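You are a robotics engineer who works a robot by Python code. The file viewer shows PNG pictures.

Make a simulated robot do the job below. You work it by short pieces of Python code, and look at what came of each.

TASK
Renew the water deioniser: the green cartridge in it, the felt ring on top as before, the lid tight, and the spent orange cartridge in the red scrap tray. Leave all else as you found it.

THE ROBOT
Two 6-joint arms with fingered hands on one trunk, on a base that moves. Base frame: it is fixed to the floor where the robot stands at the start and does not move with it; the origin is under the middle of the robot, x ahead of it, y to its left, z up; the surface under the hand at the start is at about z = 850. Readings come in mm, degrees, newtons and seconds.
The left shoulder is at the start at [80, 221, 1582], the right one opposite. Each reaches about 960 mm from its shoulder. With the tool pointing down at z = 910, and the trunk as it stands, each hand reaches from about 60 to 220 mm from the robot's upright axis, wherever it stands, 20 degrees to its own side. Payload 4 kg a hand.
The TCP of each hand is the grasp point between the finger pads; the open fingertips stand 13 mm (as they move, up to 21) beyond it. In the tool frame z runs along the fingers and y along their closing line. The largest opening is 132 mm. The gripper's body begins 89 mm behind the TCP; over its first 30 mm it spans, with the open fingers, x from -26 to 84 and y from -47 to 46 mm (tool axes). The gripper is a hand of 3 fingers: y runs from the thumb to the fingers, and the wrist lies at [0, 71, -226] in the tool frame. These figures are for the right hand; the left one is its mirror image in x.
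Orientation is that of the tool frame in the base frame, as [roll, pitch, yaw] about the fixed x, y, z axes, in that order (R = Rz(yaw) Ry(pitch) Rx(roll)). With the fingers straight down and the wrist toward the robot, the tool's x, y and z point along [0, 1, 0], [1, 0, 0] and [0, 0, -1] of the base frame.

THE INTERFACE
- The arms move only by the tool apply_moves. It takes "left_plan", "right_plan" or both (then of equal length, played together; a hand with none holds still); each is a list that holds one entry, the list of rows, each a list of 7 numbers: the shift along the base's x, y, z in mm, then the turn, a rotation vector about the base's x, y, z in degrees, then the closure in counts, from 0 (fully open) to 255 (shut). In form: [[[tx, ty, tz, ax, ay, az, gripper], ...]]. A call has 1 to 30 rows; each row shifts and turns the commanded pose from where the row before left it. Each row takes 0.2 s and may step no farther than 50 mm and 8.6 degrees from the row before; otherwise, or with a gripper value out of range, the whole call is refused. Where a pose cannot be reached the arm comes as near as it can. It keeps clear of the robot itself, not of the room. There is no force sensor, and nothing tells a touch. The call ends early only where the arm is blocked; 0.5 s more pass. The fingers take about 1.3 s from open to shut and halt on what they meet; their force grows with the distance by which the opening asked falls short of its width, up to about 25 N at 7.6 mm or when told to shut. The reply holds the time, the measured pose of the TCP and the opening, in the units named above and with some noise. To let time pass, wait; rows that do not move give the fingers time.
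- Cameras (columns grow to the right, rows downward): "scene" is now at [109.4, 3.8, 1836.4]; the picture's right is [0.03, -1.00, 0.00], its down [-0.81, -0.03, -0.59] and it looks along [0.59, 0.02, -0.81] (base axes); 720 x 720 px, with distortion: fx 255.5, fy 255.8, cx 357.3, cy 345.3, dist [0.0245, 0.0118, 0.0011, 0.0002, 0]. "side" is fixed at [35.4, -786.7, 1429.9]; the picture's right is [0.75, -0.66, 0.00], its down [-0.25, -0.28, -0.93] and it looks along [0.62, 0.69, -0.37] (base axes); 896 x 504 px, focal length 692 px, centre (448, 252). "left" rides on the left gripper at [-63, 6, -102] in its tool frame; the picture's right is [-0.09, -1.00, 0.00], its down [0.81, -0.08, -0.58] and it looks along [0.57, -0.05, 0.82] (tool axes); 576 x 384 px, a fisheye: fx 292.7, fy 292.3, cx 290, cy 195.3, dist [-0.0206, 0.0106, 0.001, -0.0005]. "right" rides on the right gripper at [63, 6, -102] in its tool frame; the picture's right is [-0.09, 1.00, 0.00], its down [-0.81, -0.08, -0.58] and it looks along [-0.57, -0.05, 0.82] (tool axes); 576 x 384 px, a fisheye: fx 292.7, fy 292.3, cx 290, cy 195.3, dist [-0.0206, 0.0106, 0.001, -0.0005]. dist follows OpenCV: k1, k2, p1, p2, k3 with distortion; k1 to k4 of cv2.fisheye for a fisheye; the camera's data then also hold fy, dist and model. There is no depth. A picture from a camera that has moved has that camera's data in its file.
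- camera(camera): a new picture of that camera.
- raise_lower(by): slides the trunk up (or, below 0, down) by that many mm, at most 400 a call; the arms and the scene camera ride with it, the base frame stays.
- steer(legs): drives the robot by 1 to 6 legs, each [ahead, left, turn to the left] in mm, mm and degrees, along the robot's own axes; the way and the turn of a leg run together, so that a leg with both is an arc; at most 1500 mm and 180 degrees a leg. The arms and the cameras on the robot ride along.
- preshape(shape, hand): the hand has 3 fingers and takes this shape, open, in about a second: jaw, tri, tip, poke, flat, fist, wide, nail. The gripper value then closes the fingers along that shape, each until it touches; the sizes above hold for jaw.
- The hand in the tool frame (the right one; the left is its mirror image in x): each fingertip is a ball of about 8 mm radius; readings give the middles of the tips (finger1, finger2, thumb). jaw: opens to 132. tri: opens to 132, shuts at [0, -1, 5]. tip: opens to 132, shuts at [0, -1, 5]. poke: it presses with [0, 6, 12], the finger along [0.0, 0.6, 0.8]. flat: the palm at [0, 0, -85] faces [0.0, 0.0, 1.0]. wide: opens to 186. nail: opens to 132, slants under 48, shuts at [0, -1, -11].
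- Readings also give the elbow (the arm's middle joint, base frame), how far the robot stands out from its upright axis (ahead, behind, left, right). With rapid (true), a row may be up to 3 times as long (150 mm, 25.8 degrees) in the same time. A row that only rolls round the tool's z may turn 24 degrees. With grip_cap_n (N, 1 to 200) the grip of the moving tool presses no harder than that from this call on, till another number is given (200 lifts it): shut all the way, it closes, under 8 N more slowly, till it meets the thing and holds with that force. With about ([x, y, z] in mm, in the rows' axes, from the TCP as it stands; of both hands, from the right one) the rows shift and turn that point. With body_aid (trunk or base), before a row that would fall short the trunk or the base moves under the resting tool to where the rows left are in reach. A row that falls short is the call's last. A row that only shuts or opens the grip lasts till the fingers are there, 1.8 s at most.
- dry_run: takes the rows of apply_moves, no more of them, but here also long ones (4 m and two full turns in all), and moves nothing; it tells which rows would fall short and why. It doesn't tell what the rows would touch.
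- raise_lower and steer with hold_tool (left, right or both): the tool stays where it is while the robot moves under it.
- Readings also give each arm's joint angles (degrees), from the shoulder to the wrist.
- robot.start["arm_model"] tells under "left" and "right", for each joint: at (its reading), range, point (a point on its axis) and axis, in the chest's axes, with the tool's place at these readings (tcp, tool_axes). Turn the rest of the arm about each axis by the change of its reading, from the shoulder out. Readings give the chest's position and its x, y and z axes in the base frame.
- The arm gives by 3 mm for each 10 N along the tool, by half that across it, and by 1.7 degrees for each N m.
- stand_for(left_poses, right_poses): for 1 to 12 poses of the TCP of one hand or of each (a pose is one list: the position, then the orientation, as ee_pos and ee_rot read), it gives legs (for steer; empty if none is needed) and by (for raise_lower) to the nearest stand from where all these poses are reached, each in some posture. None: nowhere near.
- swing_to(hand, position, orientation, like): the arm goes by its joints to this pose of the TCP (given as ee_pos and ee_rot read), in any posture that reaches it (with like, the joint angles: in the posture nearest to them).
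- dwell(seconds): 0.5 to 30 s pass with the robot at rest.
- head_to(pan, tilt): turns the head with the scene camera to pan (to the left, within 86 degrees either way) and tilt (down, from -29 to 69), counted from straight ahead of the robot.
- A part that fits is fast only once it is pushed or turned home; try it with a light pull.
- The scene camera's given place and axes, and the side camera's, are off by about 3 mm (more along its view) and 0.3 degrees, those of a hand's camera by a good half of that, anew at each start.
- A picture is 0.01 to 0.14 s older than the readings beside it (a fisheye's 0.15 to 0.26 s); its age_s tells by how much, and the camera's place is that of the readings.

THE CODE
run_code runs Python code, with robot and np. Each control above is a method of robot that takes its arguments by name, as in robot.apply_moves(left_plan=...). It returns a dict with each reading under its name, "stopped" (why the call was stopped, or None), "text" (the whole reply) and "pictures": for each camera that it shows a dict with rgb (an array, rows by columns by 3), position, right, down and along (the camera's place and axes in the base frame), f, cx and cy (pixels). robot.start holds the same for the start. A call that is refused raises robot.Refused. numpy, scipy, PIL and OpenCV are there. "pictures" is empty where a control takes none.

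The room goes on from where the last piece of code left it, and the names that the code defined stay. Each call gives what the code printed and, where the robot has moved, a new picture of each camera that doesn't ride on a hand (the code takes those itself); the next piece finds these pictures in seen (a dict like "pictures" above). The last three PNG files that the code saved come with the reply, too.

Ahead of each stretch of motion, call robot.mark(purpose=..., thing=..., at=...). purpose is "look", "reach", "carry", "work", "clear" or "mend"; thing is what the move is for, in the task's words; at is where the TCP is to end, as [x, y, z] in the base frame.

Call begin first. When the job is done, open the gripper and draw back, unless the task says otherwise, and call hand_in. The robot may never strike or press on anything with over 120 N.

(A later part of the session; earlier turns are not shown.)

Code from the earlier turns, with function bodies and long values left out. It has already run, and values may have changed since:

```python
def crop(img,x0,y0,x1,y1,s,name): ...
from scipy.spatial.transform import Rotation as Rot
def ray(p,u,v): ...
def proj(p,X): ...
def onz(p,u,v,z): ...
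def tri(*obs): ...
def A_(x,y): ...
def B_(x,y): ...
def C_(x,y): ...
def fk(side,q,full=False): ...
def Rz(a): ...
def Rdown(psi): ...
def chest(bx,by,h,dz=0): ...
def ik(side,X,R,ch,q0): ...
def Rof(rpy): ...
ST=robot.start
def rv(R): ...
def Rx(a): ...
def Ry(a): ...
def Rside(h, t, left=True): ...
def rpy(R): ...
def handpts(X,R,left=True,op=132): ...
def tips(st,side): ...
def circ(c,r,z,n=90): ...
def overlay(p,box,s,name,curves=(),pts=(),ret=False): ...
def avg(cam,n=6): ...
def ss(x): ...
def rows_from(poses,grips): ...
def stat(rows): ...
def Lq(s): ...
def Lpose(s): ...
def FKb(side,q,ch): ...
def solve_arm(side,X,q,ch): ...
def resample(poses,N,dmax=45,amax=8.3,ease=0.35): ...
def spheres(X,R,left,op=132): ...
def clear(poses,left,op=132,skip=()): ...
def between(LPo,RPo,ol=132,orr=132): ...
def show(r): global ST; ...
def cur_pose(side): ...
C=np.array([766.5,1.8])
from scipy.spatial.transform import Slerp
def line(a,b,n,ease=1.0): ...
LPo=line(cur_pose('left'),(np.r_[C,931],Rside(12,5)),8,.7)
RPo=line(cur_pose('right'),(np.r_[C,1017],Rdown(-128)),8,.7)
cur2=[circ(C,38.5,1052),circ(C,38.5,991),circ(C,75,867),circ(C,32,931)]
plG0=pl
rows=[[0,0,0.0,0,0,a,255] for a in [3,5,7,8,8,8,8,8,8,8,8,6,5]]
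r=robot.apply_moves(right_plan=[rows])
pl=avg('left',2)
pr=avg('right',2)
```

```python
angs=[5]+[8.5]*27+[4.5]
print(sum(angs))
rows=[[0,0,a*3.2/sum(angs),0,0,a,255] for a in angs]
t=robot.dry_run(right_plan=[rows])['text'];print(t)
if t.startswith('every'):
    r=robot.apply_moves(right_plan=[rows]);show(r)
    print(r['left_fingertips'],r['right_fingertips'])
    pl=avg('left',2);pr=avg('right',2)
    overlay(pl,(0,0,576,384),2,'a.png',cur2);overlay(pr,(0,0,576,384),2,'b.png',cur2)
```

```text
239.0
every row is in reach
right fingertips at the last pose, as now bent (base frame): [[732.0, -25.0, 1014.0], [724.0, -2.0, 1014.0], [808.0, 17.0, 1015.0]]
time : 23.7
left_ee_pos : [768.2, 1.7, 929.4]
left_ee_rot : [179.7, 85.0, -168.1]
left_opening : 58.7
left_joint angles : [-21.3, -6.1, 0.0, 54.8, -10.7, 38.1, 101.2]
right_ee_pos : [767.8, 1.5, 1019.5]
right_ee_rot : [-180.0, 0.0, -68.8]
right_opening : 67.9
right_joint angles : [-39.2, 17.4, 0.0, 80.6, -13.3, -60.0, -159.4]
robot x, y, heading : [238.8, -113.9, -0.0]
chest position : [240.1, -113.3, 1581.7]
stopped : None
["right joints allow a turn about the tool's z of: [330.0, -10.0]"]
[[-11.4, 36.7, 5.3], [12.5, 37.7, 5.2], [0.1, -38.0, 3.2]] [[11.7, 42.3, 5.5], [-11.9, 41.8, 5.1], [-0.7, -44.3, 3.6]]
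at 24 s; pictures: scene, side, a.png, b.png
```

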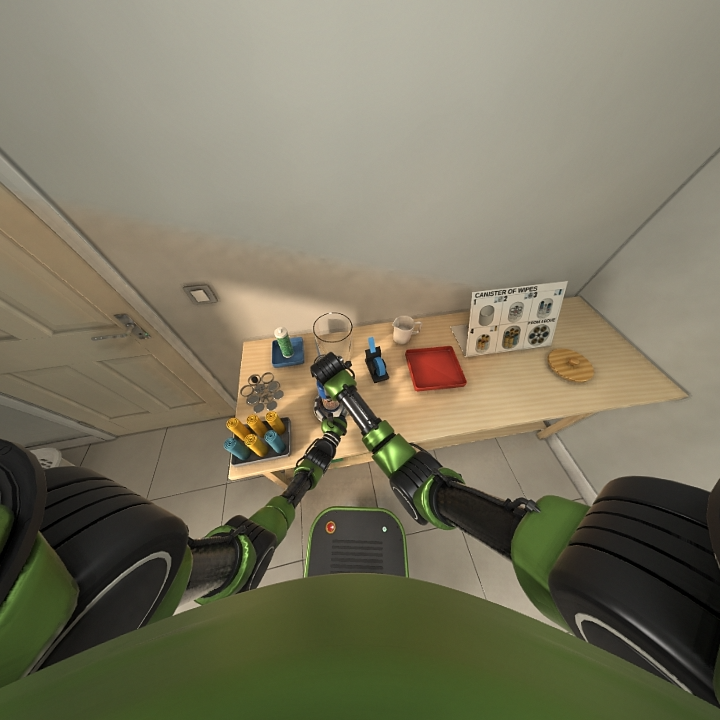

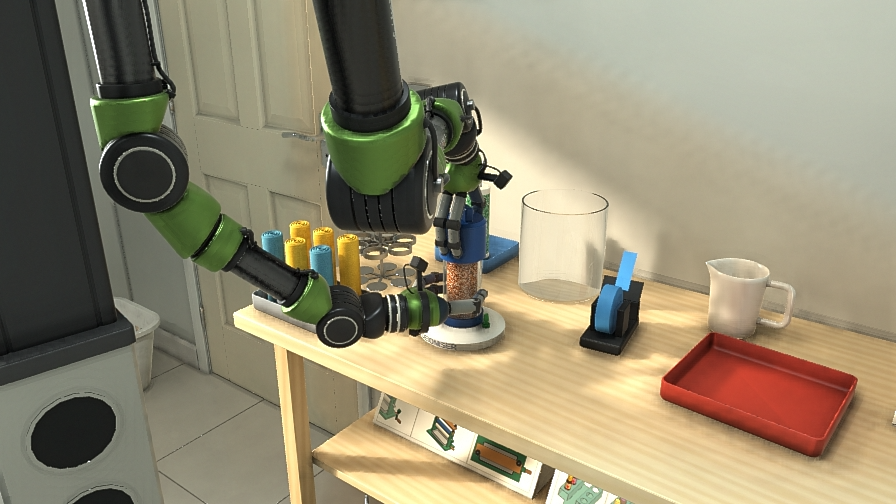

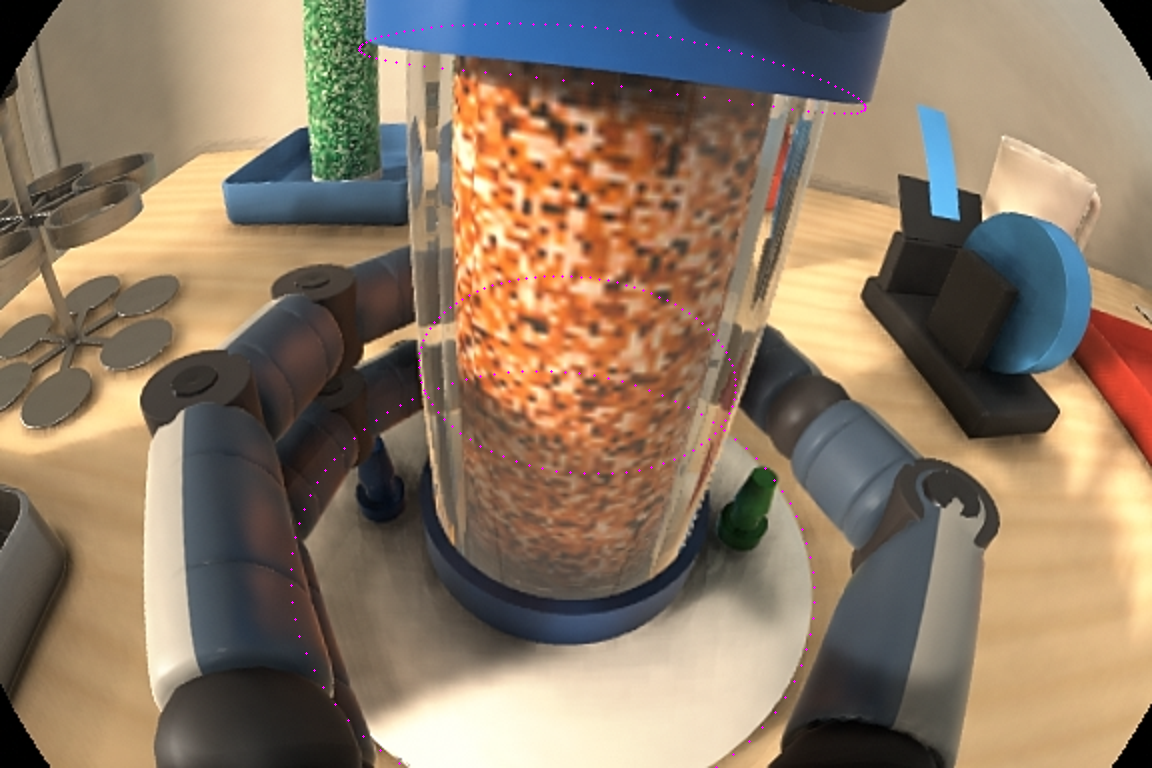

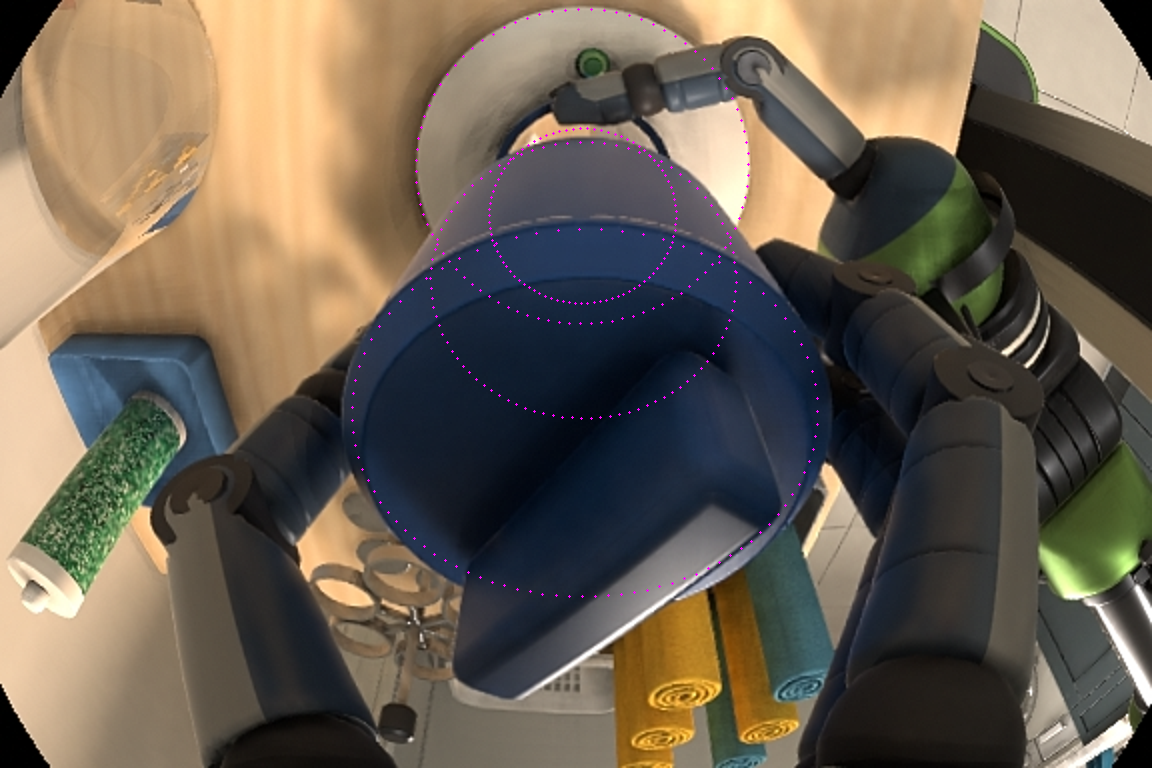

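```python
plU=pl;prU=pr;STU=ST
robot.mark(purpose='work',thing='lid (lift off)',at=[767,1.8,1024])
r=robot.apply_moves(right_plan=[[[0,0,2,0,0,0,255],[0,0,2,0,0,0,255]]]);show(r)
pl=avg('left',2);pr=avg('right',2)
overlay(pl,(0,0,576,384),2,'a.png',cur2)
def lidedge(p,cols=(260,300,340)):
    im=p['rgb'].astype(float);out=[]
    for c in cols:
        col=im[:90,c-3:c+4].mean(1);b=col[:,2]-col[:,0]
        idx=np.where(b<10)[0];out.append(int(idx[0]) if len(idx) else None)
    return out
print(lidedge(plG0),lidedge(plU),lidedge(pl))
```

```text
time : 24.4
left_ee_pos : [768.2, 1.8, 929.4]
left_ee_rot : [179.7, 85.0, -168.1]
left_opening : 58.7
left_joint angles : [-21.3, -6.3, 0.0, 55.0, -10.6, 38.1, 101.1]
right_ee_pos : [767.6, 1.4, 1020.0]
right_ee_rot : [179.9, 0.0, -68.8]
right_opening : 67.9
right_joint angles : [-39.2, 17.3, 0.0, 81.0, -13.2, -60.3, -159.5]
robot x, y, heading : [238.8, -113.9, -0.0]
chest position : [241.6, -112.4, 1582.0]
stopped : None
["right joints allow a turn about the tool's z of: [130.0, -10.0]"]
[44, 49, 54] [31, 36, 41] [31, 36, 41]
at 24 s; pictures: scene, side, a.png
```

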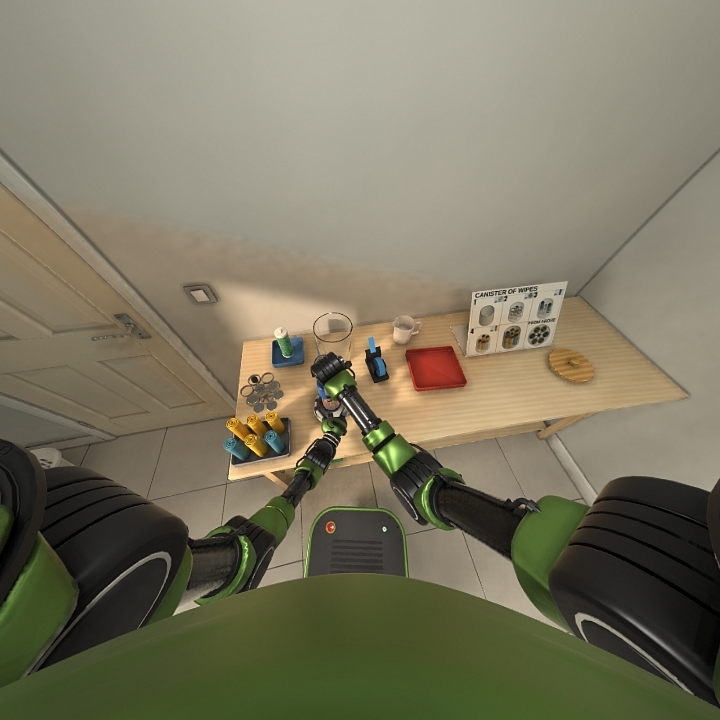

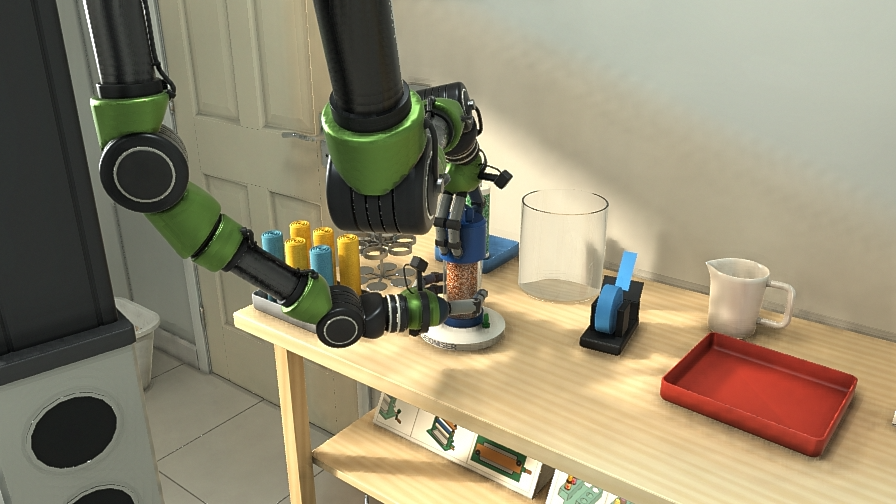

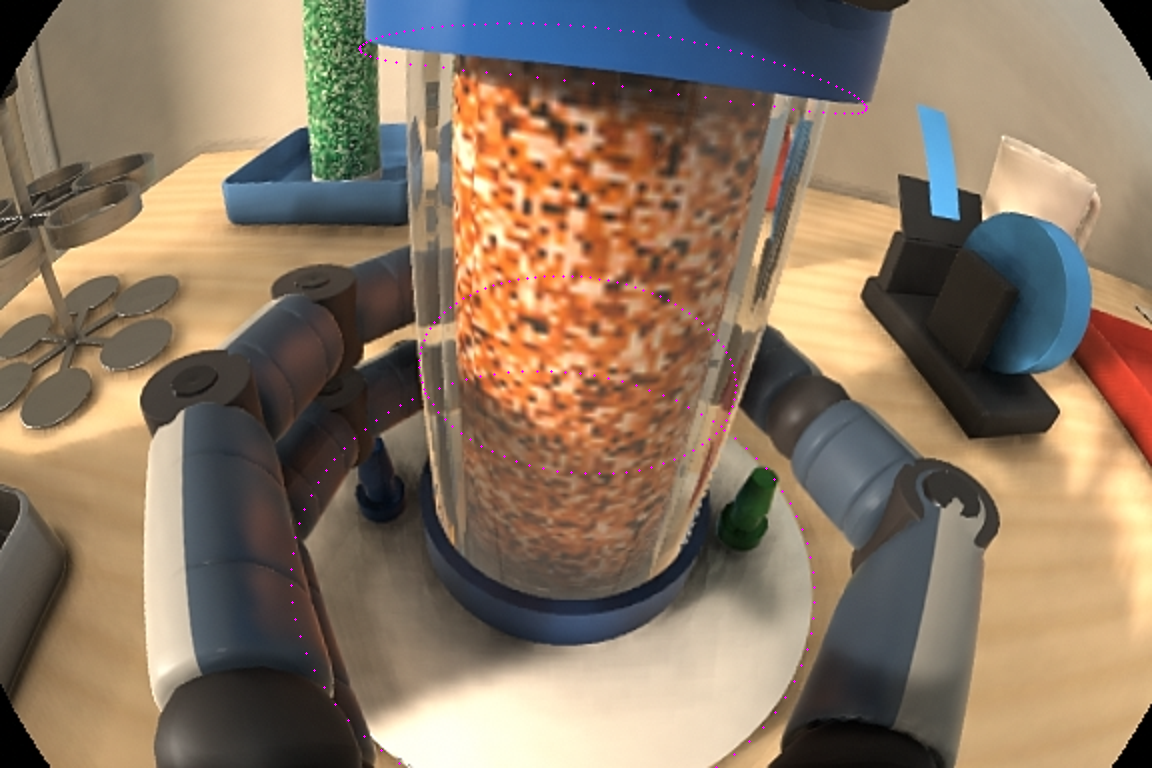

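```python
robot.mark(purpose='work',thing='lid (grip anew to unscrew further)',at=[766.5,1.8,1018])
back=[6,12]+[17]*11+[10,5]
print(sum(back))
rows=[[0,0,-4,0,0,0,255],[0,0,0,0,0,0,72],[0,0,-2,0,0,-4,72]]+[[0,0,0,0,0,-a,72] for a in back]+[[0,0,0,0,0,0,255]]
t=robot.dry_run(right_plan=[rows])['text'];print(t)
if t.startswith('every'):
    r=robot.apply_moves(right_plan=[rows]);show(r)
    print(r['left_fingertips'],r['right_fingertips'])
    pl=avg('left',2);pr=avg('right',2);print(lidedge(pl))
    overlay(pr,(0,0,576,384),2,'b.png',cur2)
```

```text
220
every row is in reach
right fingertips at the last pose, as now bent (base frame): [[811.0, -4.0, 1012.0], [801.0, -26.0, 1012.0], [727.0, 19.0, 1013.0]]
time : 30.9
left_ee_pos : [768.0, 1.9, 929.5]
left_ee_rot : [-178.1, 85.1, -166.0]
left_opening : 58.7
left_joint angles : [-21.2, -6.2, 0.0, 54.8, -10.9, 38.1, 101.3]
right_ee_pos : [767.6, 2.0, 1016.5]
right_ee_rot : [-179.9, 0.0, 67.1]
right_opening : 68.8
right_joint angles : [-31.1, 37.8, 0.0, 47.6, 33.3, -108.3, 58.1]
robot x, y, heading : [238.8, -113.9, -0.0]
chest position : [240.0, -111.6, 1582.0]
stopped : None
["right joints allow a turn about the tool's z of: [110.0, -230.0]"]
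[[-11.4, 36.7, 5.3], [12.5, 37.7, 5.2], [-0.5, -38.2, 3.4]] [[12.2, 42.1, 4.5], [-12.4, 43.2, 5.8], [-0.5, -42.8, 4.0]]
[31, 36, 41]
at 31 s; pictures: scene, side, b.png
```

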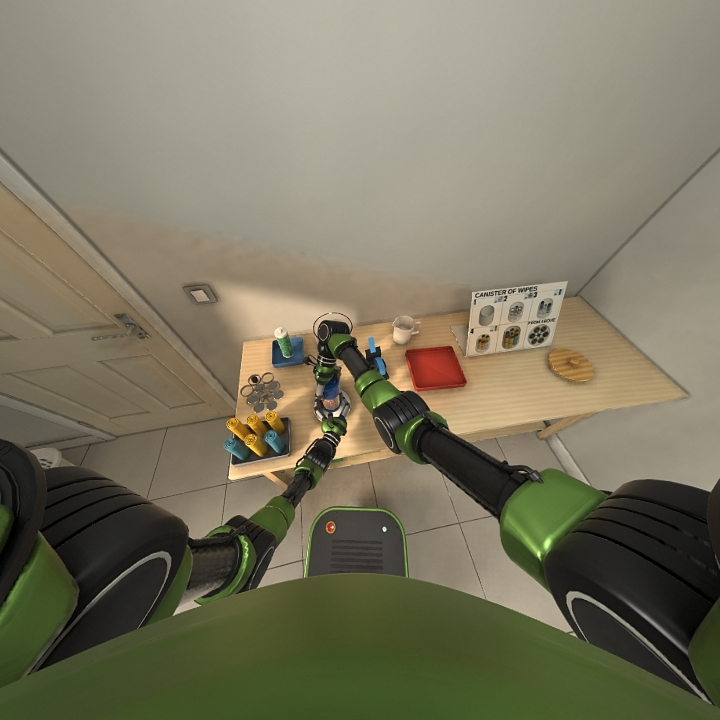

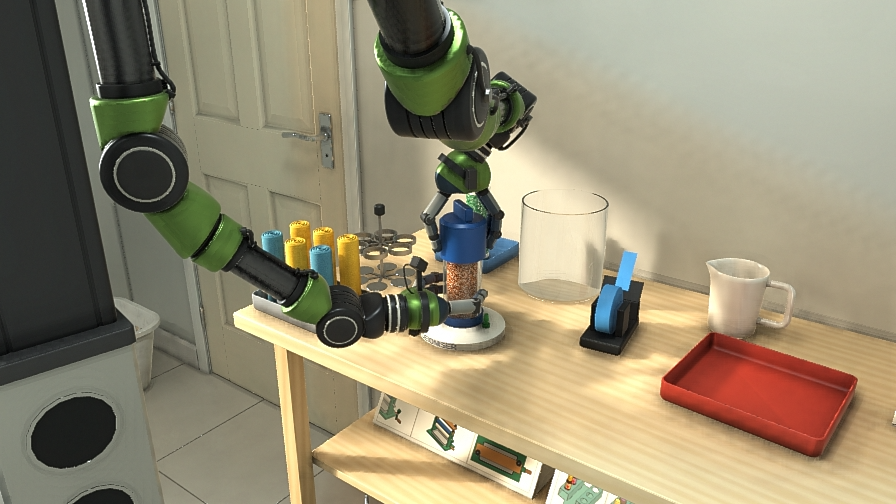

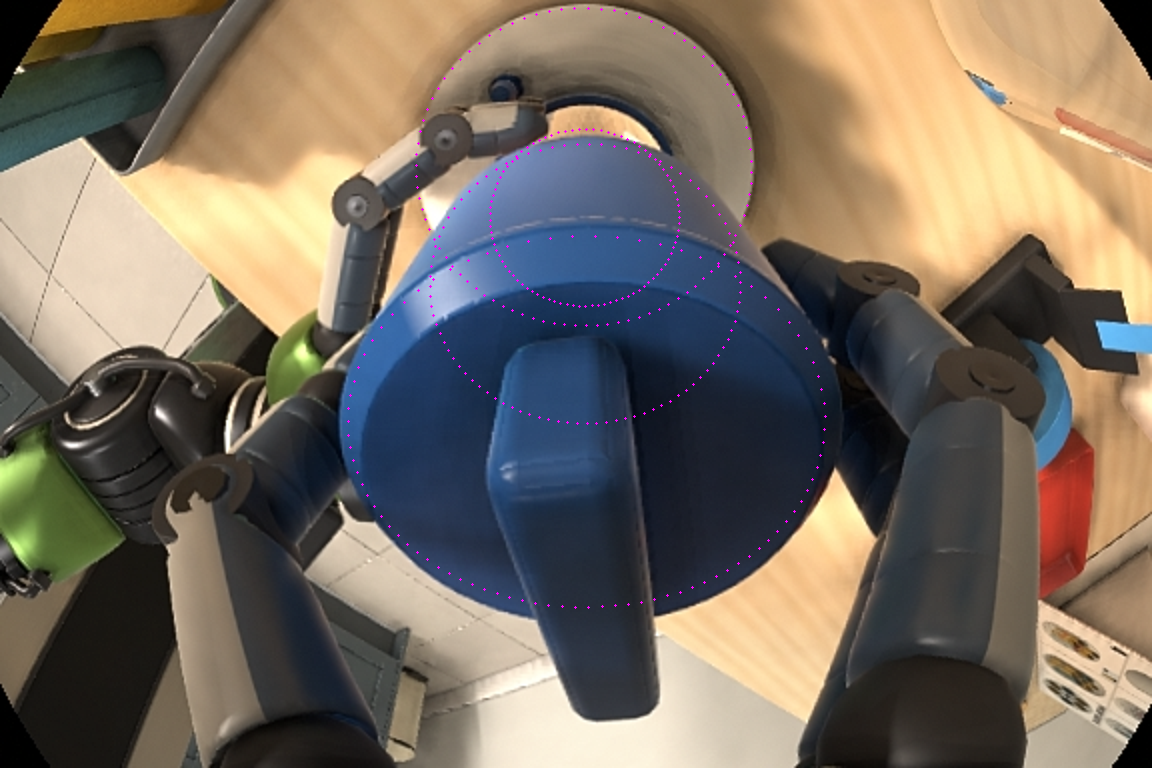

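```python
robot.mark(purpose='work',thing='lid (unscrew)',at=[766.5,1.8,1023])
angs=[4,7]+[8.4]*25+[3]
print(sum(angs))
rows=[[0,0,a*3/360+(0.45 if i>=len(angs)-8 else 0),0,0,a,255] for i,a in enumerate(angs)]
t=robot.dry_run(right_plan=[rows])['text'];print(t,sum(x[2] for x in rows))
if t.startswith('every'):
    r=robot.apply_moves(right_plan=[rows]);show(r)
    pl=avg('left',2);pr=avg('right',2);print(lidedge(pl))
    overlay(pl,(0,0,576,384),2,'a.png',cur2);overlay(pr,(0,0,576,384),2,'b.png',cur2)
```

```text
224.0
every row is in reach
right fingertips at the last pose, as now bent (base frame): [[731.0, -25.0, 1018.0], [723.0, -3.0, 1018.0], [807.0, 17.0, 1019.0]] 5.466666666666667
time : 37.0
left_ee_pos : [767.0, 3.9, 930.8]
left_ee_rot : [-178.1, 85.1, -166.0]
left_opening : 58.6
left_joint angles : [-21.2, -6.3, 0.0, 55.0, -11.0, 38.1, 101.4]
right_ee_pos : [767.7, 1.0, 1019.4]
right_ee_rot : [179.9, -0.1, -69.2]
right_opening : 68.4
right_joint angles : [-39.3, 17.5, 0.0, 80.6, -13.7, -60.3, -159.0]
robot x, y, heading : [238.7, -113.9, -0.0]
chest position : [240.3, -111.1, 1582.0]
stopped : None
["right joints allow a turn about the tool's z of: [130.0, -10.0]"]
[22, 27, 32]
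at 37 s; pictures: scene, side, a.png, b.png
```

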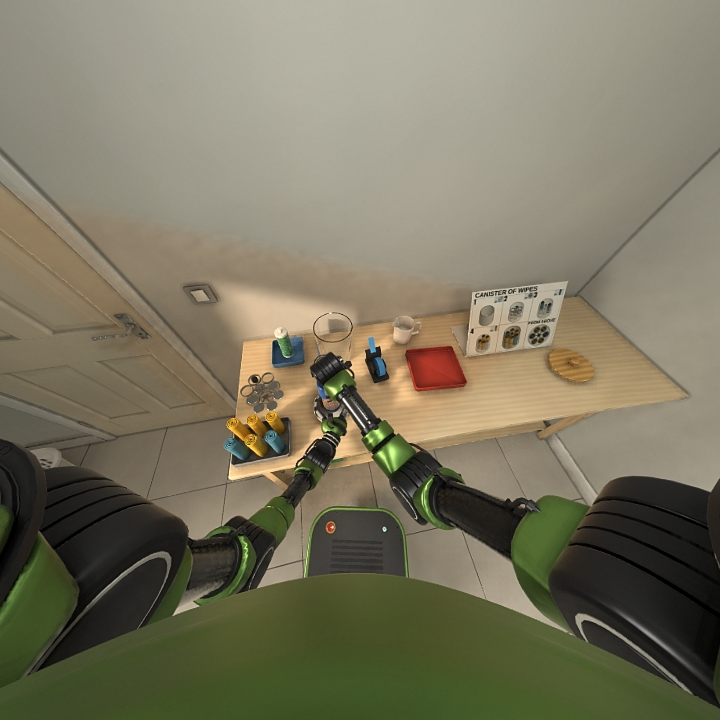

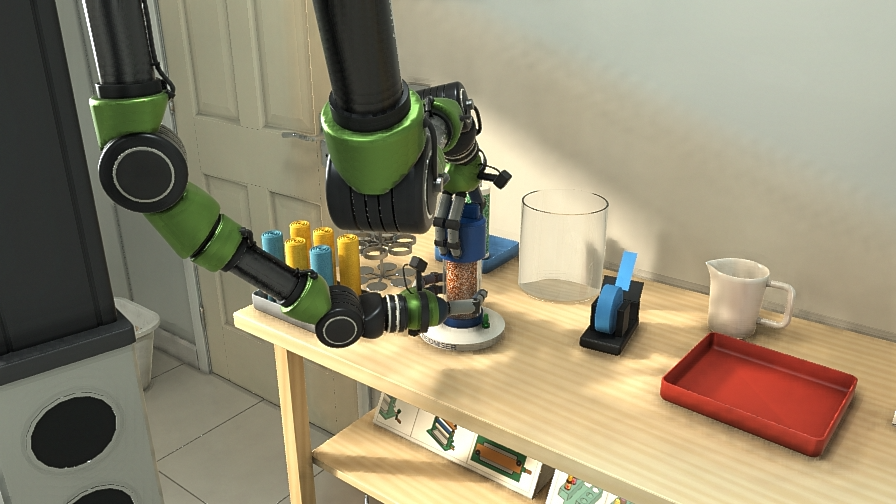

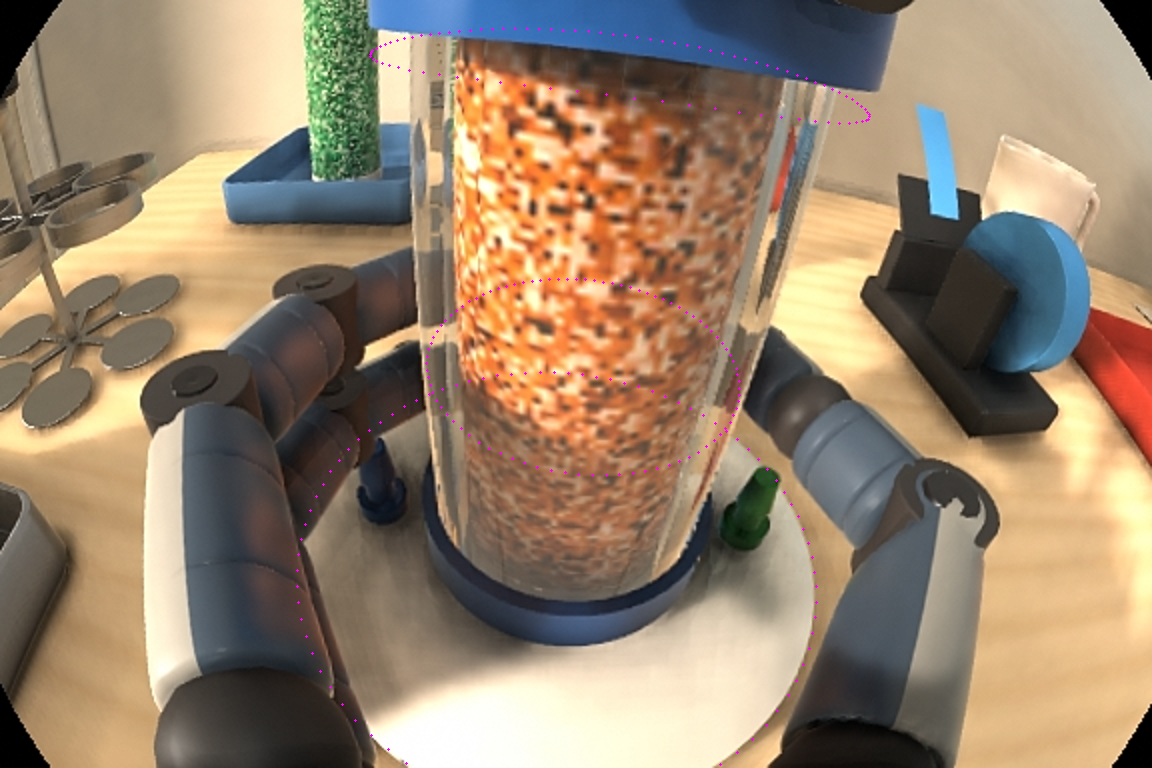

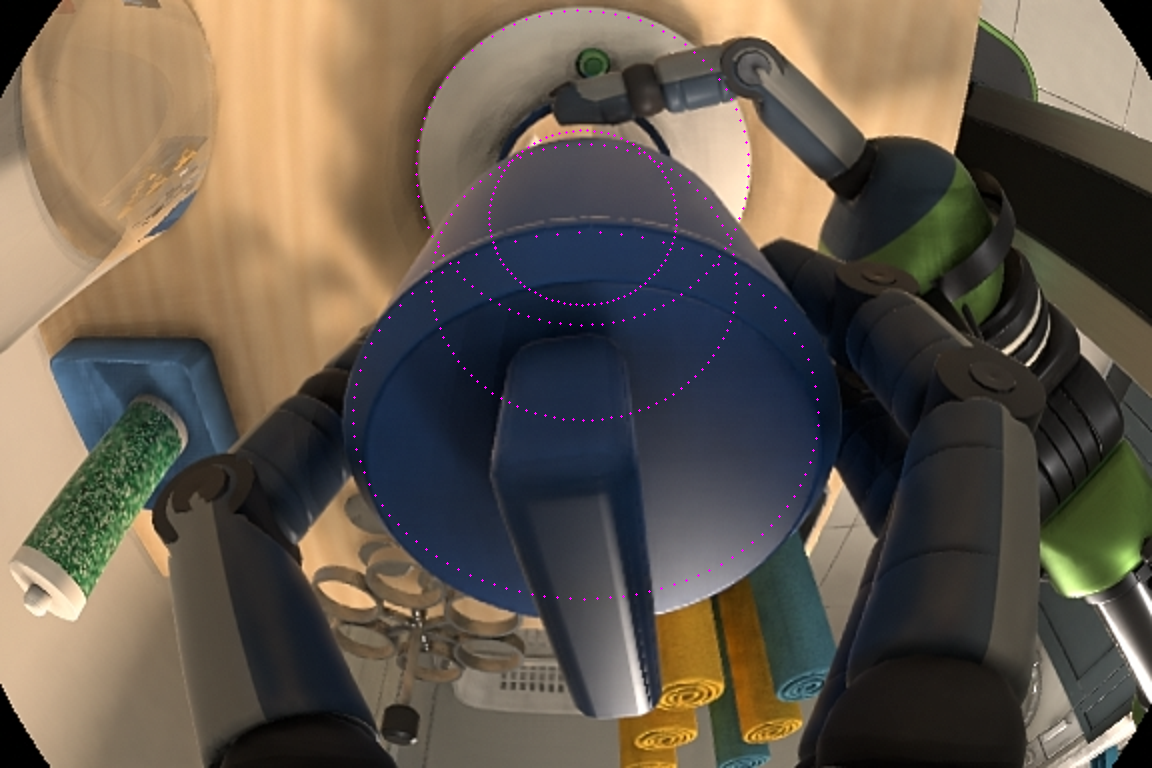

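```python
robot.mark(purpose='work',thing='lid (grip anew and unscrew further)',at=[766.5,1.8,1023])
back=[7,13]+[18]*16+[11,6]
print(sum(back)+4)
rows=[[0,0,-3.6,0,0,0,255],[0,0,0,0,0,0,72],[0,0,-1.5,0,0,-4,72]]+[[0,0,0,0,0,-a,72] for a in back]+[[0,0,0,0,0,0,255]]
t=robot.dry_run(right_plan=[rows])['text'];print(t)
if t.startswith('every'):
    r=robot.apply_moves(right_plan=[rows]);show(r)
    pl=avg('left',1);print(lidedge(pl))
    if r['stopped'] is None and 65<r['right_opening']<72:
        angs=[5,10]+[12]*15+[8]
        rows=[[0,0,0,0,0,a,255] for a in angs]
        t=robot.dry_run(right_plan=[rows])['text'];print(sum(angs),t)
        if t.startswith('every'):
            r=robot.apply_moves(right_plan=[rows]);show(r)
            pl=avg('left',2);pr=avg('right',2);print(lidedge(pl))
            overlay(pl,(0,0,576,384),2,'a.png',cur2);overlay(pr,(0,0,576,384),2,'b.png',cur2)
```

```text
329
every row is in reach
right fingertips at the last pose, as now bent (base frame): [[750.0, -40.0, 1013.0], [731.0, -25.0, 1013.0], [794.0, 35.0, 1014.0]]
time : 44.4
left_ee_pos : [767.0, 3.8, 930.8]
left_ee_rot : [-178.1, 85.1, -166.0]
left_opening : 58.6
left_joint angles : [-21.2, -6.2, 0.0, 54.9, -11.0, 38.2, 101.4]
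right_ee_pos : [767.9, 2.3, 1017.3]
right_ee_rot : [179.6, 0.1, -37.8]
right_opening : 68.8
right_joint angles : [-34.8, 17.7, 0.0, 80.2, 12.9, -60.0, 159.9]
robot x, y, heading : [238.8, -113.9, -0.0]
chest position : [239.8, -111.3, 1582.0]
stopped : None
["right joints allow a turn about the tool's z of: [10.0, -330.0]"]
[22, 27, 32]
203 every row is in reach
right fingertips at the last pose, as now bent (base frame): [[767.0, 47.0, 1013.0], [790.0, 40.0, 1013.0], [756.0, -40.0, 1014.0]]
time : 48.6
left_ee_pos : [767.6, 2.5, 931.0]
left_ee_rot : [-178.6, 85.0, -166.4]
left_opening : 58.6
left_joint angles : [-21.1, -6.1, 0.0, 54.7, -11.0, 38.2, 101.4]
right_ee_pos : [768.1, 0.5, 1017.9]
right_ee_rot : [179.9, -0.1, 164.8]
right_opening : 68.1
right_joint angles : [-40.8, 43.3, 0.0, 38.0, -23.1, -114.2, -37.2]
robot x, y, heading : [238.8, -113.9, -0.0]
chest position : [240.3, -112.5, 1581.4]
stopped : None
["right joints allow a turn about the tool's z of: [210.0, -130.0]"]
[14, 19, 24]
at 49 s; pictures: scene, side, a.png, b.png
```

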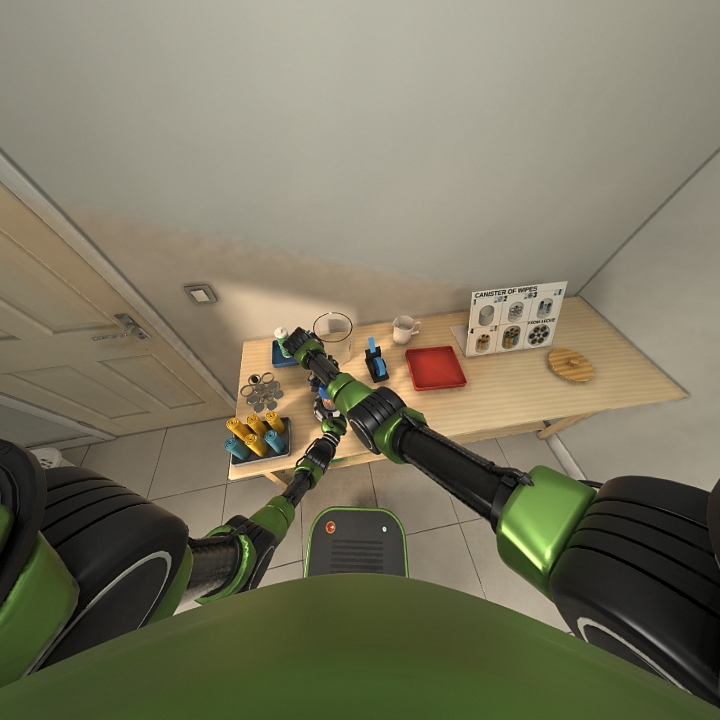

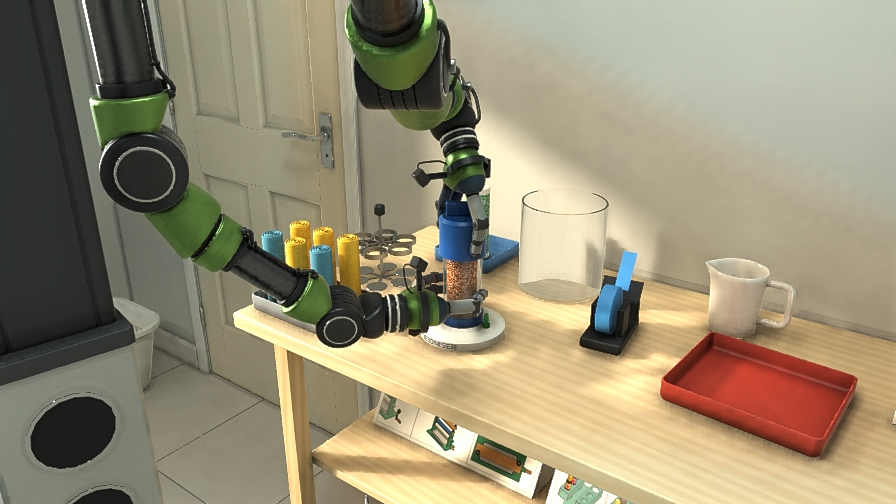

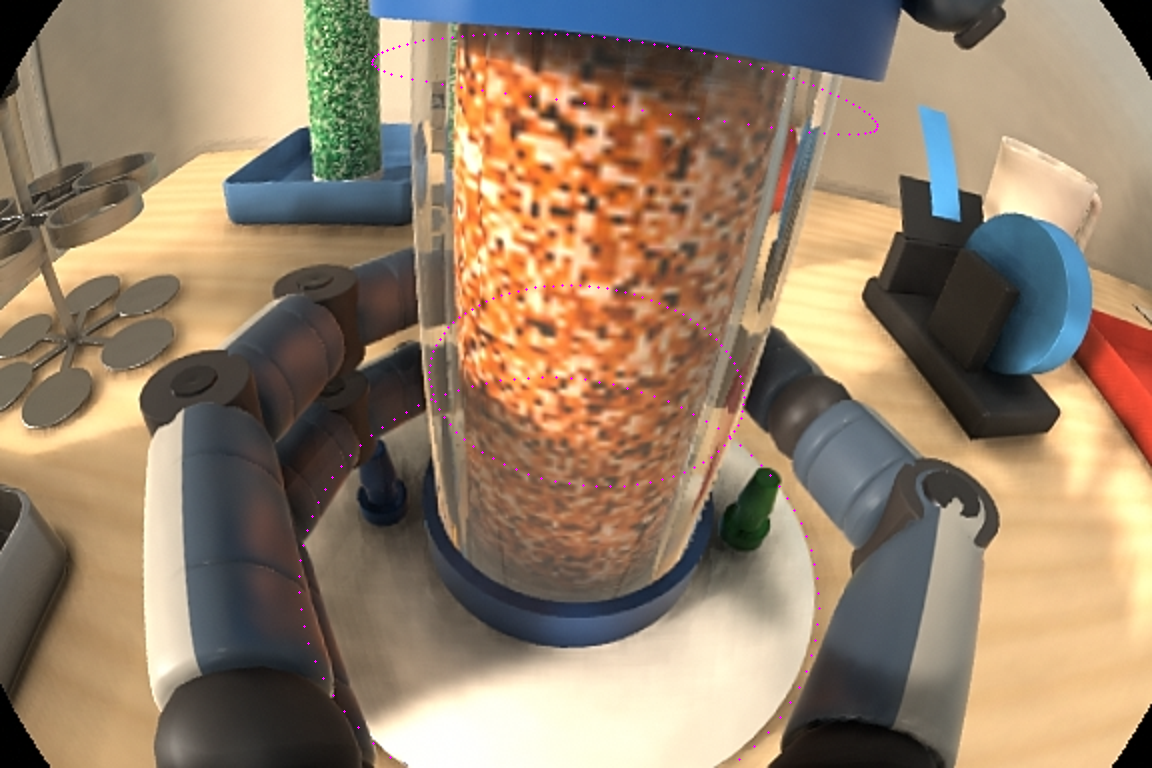

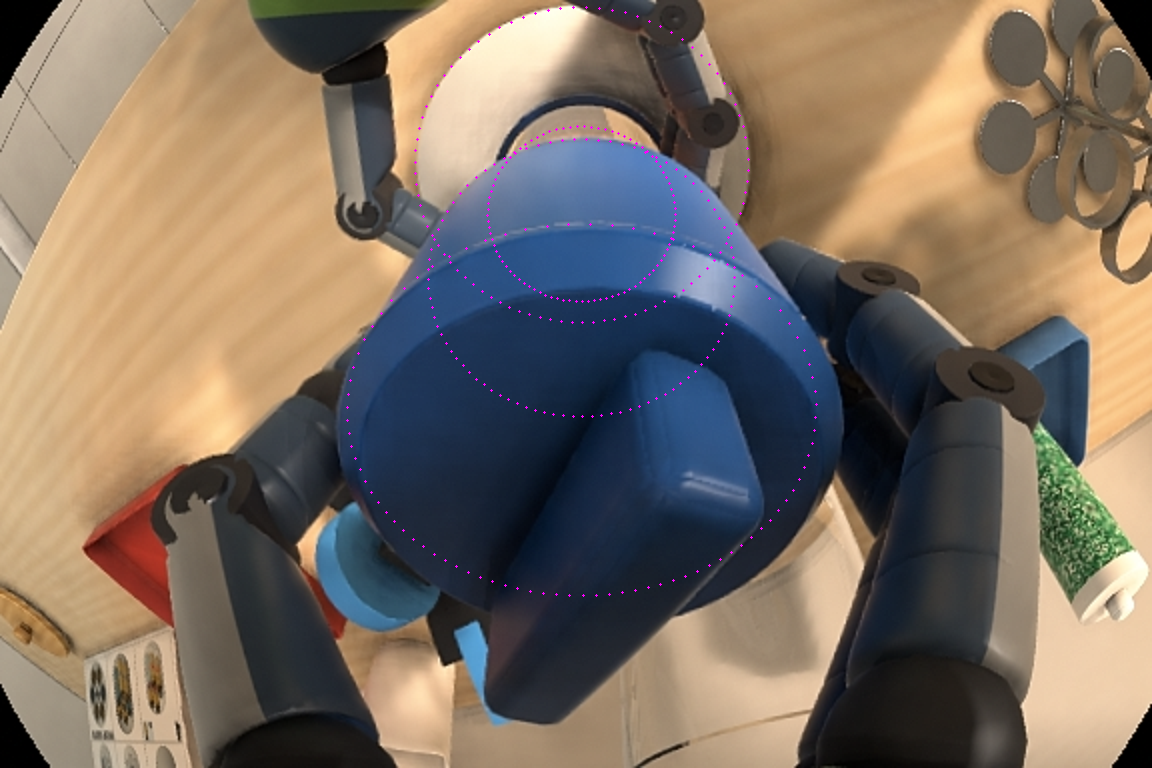

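```python
angs=[5]+[8.4]*14+[3.4]
rows=[[0,0,5.6*a/sum(angs),0,0,a,255] for a in angs]
t=robot.dry_run(right_plan=[rows])['text'];print(sum(angs),t)
if t.startswith('every'):
    r=robot.apply_moves(right_plan=[rows]);show(r)
    pl=avg('left',2);pr=avg('right',2);print(lidedge(pl))
    overlay(pl,(0,0,576,384),2,'a.png',cur2)
```

```text
126.0 every row is in reach
right fingertips at the last pose, as now bent (base frame): [[731.0, -25.0, 1019.0], [724.0, -2.0, 1019.0], [807.0, 17.0, 1021.0]]
time : 52.3
left_ee_pos : [767.2, 2.3, 931.0]
left_ee_rot : [-178.2, 84.9, -166.1]
left_opening : 58.4
left_joint angles : [-21.2, -6.3, 0.0, 54.9, -10.9, 38.2, 101.3]
right_ee_pos : [767.1, 2.6, 1021.7]
right_ee_rot : [-179.9, -0.2, -68.9]
right_opening : 68.4
right_joint angles : [-39.3, 17.4, 0.0, 81.1, -13.5, -60.5, -159.3]
robot x, y, heading : [238.8, -113.9, -0.0]
chest position : [241.4, -114.0, 1581.0]
stopped : None
["right joints allow a turn about the tool's z of: [130.0, -10.0]"]
[9, 13, 18]
at 52 s; pictures: scene, side, a.png
```

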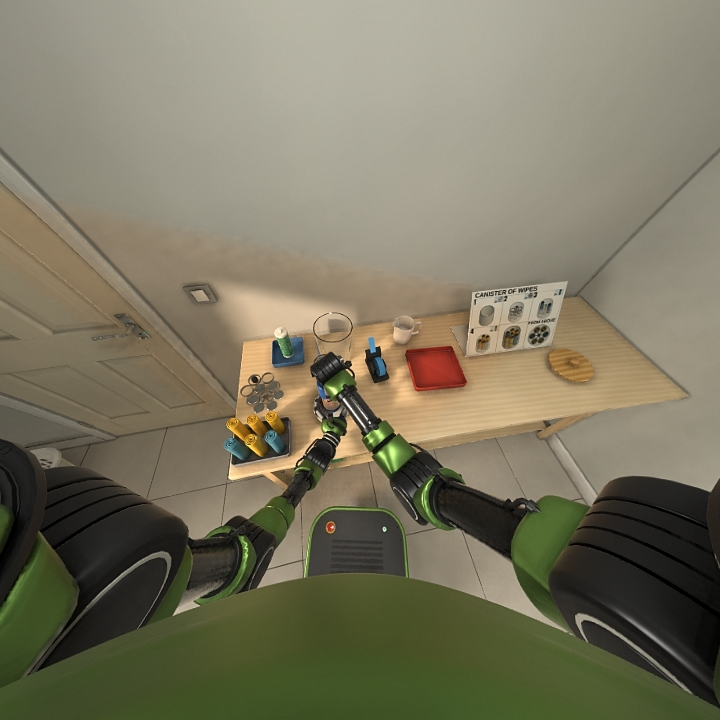

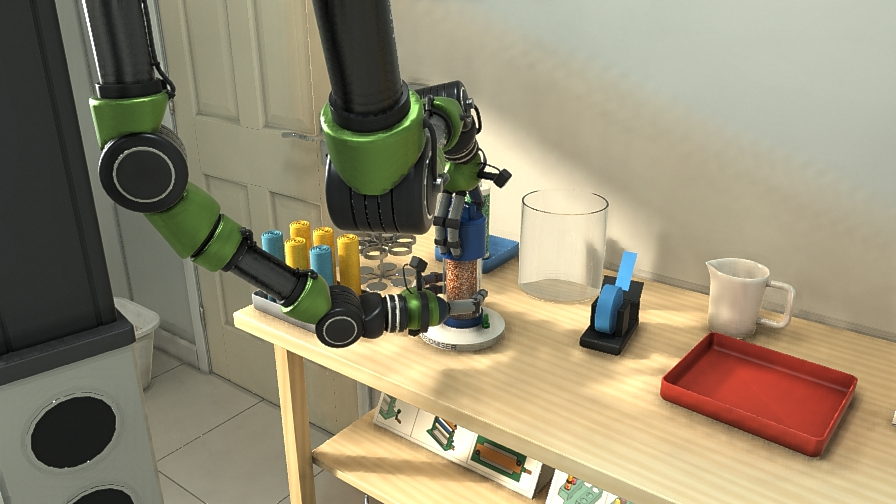

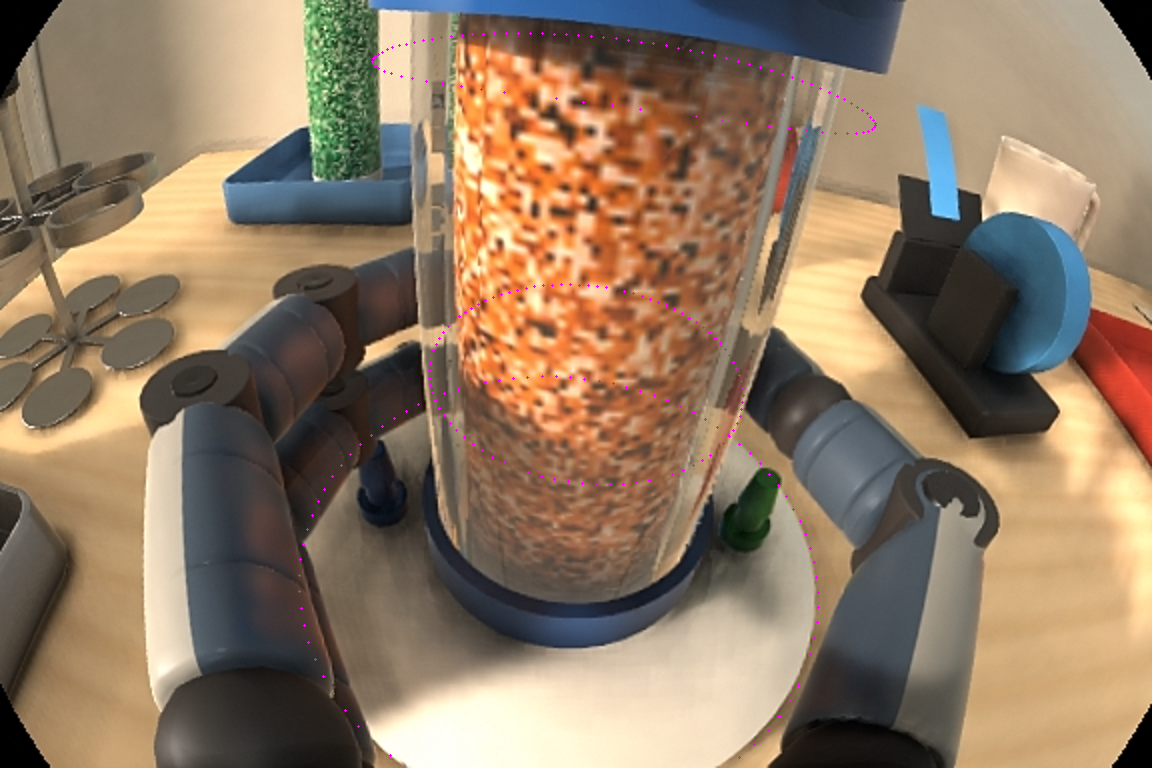

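```python
robot.mark(purpose='work',thing='lid (grip anew and unscrew further)',at=[766.5,1.8,1024])
back=[7,13]+[18]*16+[11,6]
rows=[[0,0,-2.8,0,0,0,255],[0,0,0,0,0,0,72],[0,0,-3.4,0,0,-4,72]]+[[0,0,0,0,0,-a,72] for a in back]+[[0,0,0,0,0,0,255]]
t=robot.dry_run(right_plan=[rows])['text'];print(t)
if t.startswith('every'):
    r=robot.apply_moves(right_plan=[rows]);show(r)
    pl=avg('left',1);print(lidedge(pl,(340,380,400)))
    if r['stopped'] is None and 65<r['right_opening']<72:
        angs=[5,11]+[14]*14
        rows=[[0,0,0,0,0,a,255] for a in angs]+[[0,0,6.2/14,0,0,a,255] for a in [8.55]*13+[5.85]]
        t=robot.dry_run(right_plan=[rows])['text'];print(sum(x[5] for x in rows),t)
        if t.startswith('every'):
            r=robot.apply_moves(right_plan=[rows]);show(r)
            pl=avg('left',2);pr=avg('right',2);print(lidedge(pl,(340,380,400)))
            overlay(pl,(0,0,576,384),2,'a.png',cur2);overlay(pr,(0,0,576,384),2,'b.png',cur2)
```

```text
every row is in reach
right fingertips at the last pose, as now bent (base frame): [[750.0, -40.0, 1013.0], [732.0, -24.0, 1013.0], [794.0, 35.0, 1015.0]]
time : 59.7
left_ee_pos : [767.2, 2.3, 931.0]
left_ee_rot : [-178.2, 84.9, -166.1]
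left_opening : 58.4
left_joint angles : [-21.1, -6.2, 0.0, 54.8, -11.0, 38.2, 101.4]
right_ee_pos : [768.3, 1.4, 1016.8]
right_ee_rot : [179.8, 0.0, -38.2]
right_opening : 68.6
right_joint angles : [-34.8, 17.6, 0.0, 80.2, 12.7, -59.7, 160.2]
robot x, y, heading : [238.8, -113.9, -0.0]
chest position : [240.9, -114.2, 1581.0]
stopped : None
["right joints allow a turn about the tool's z of: [10.0, -330.0]"]
[18, 25, 28]
329.0 every row is in reach
right fingertips at the last pose, as now bent (base frame): [[731.0, -25.0, 1019.0], [721.0, -3.0, 1019.0], [807.0, 17.0, 1020.0]]
time : 66.6
left_ee_pos : [767.8, 2.3, 931.1]
left_ee_rot : [-178.2, 84.9, -166.1]
left_opening : 58.4
left_joint angles : [-21.0, -6.2, 0.0, 54.8, -11.1, 38.2, 101.5]
right_ee_pos : [767.9, 0.9, 1022.1]
right_ee_rot : [179.9, 0.2, -69.0]
right_opening : 68.4
right_joint angles : [-39.2, 17.5, 0.0, 81.2, -13.2, -60.8, -159.4]
robot x, y, heading : [238.8, -113.9, -0.0]
chest position : [239.9, -113.3, 1582.3]
stopped : None
["right joints allow a turn about the tool's z of: [130.0, -10.0]"]
[0, 0, 1]
at 67 s; pictures: scene, side, a.png, b.png
```

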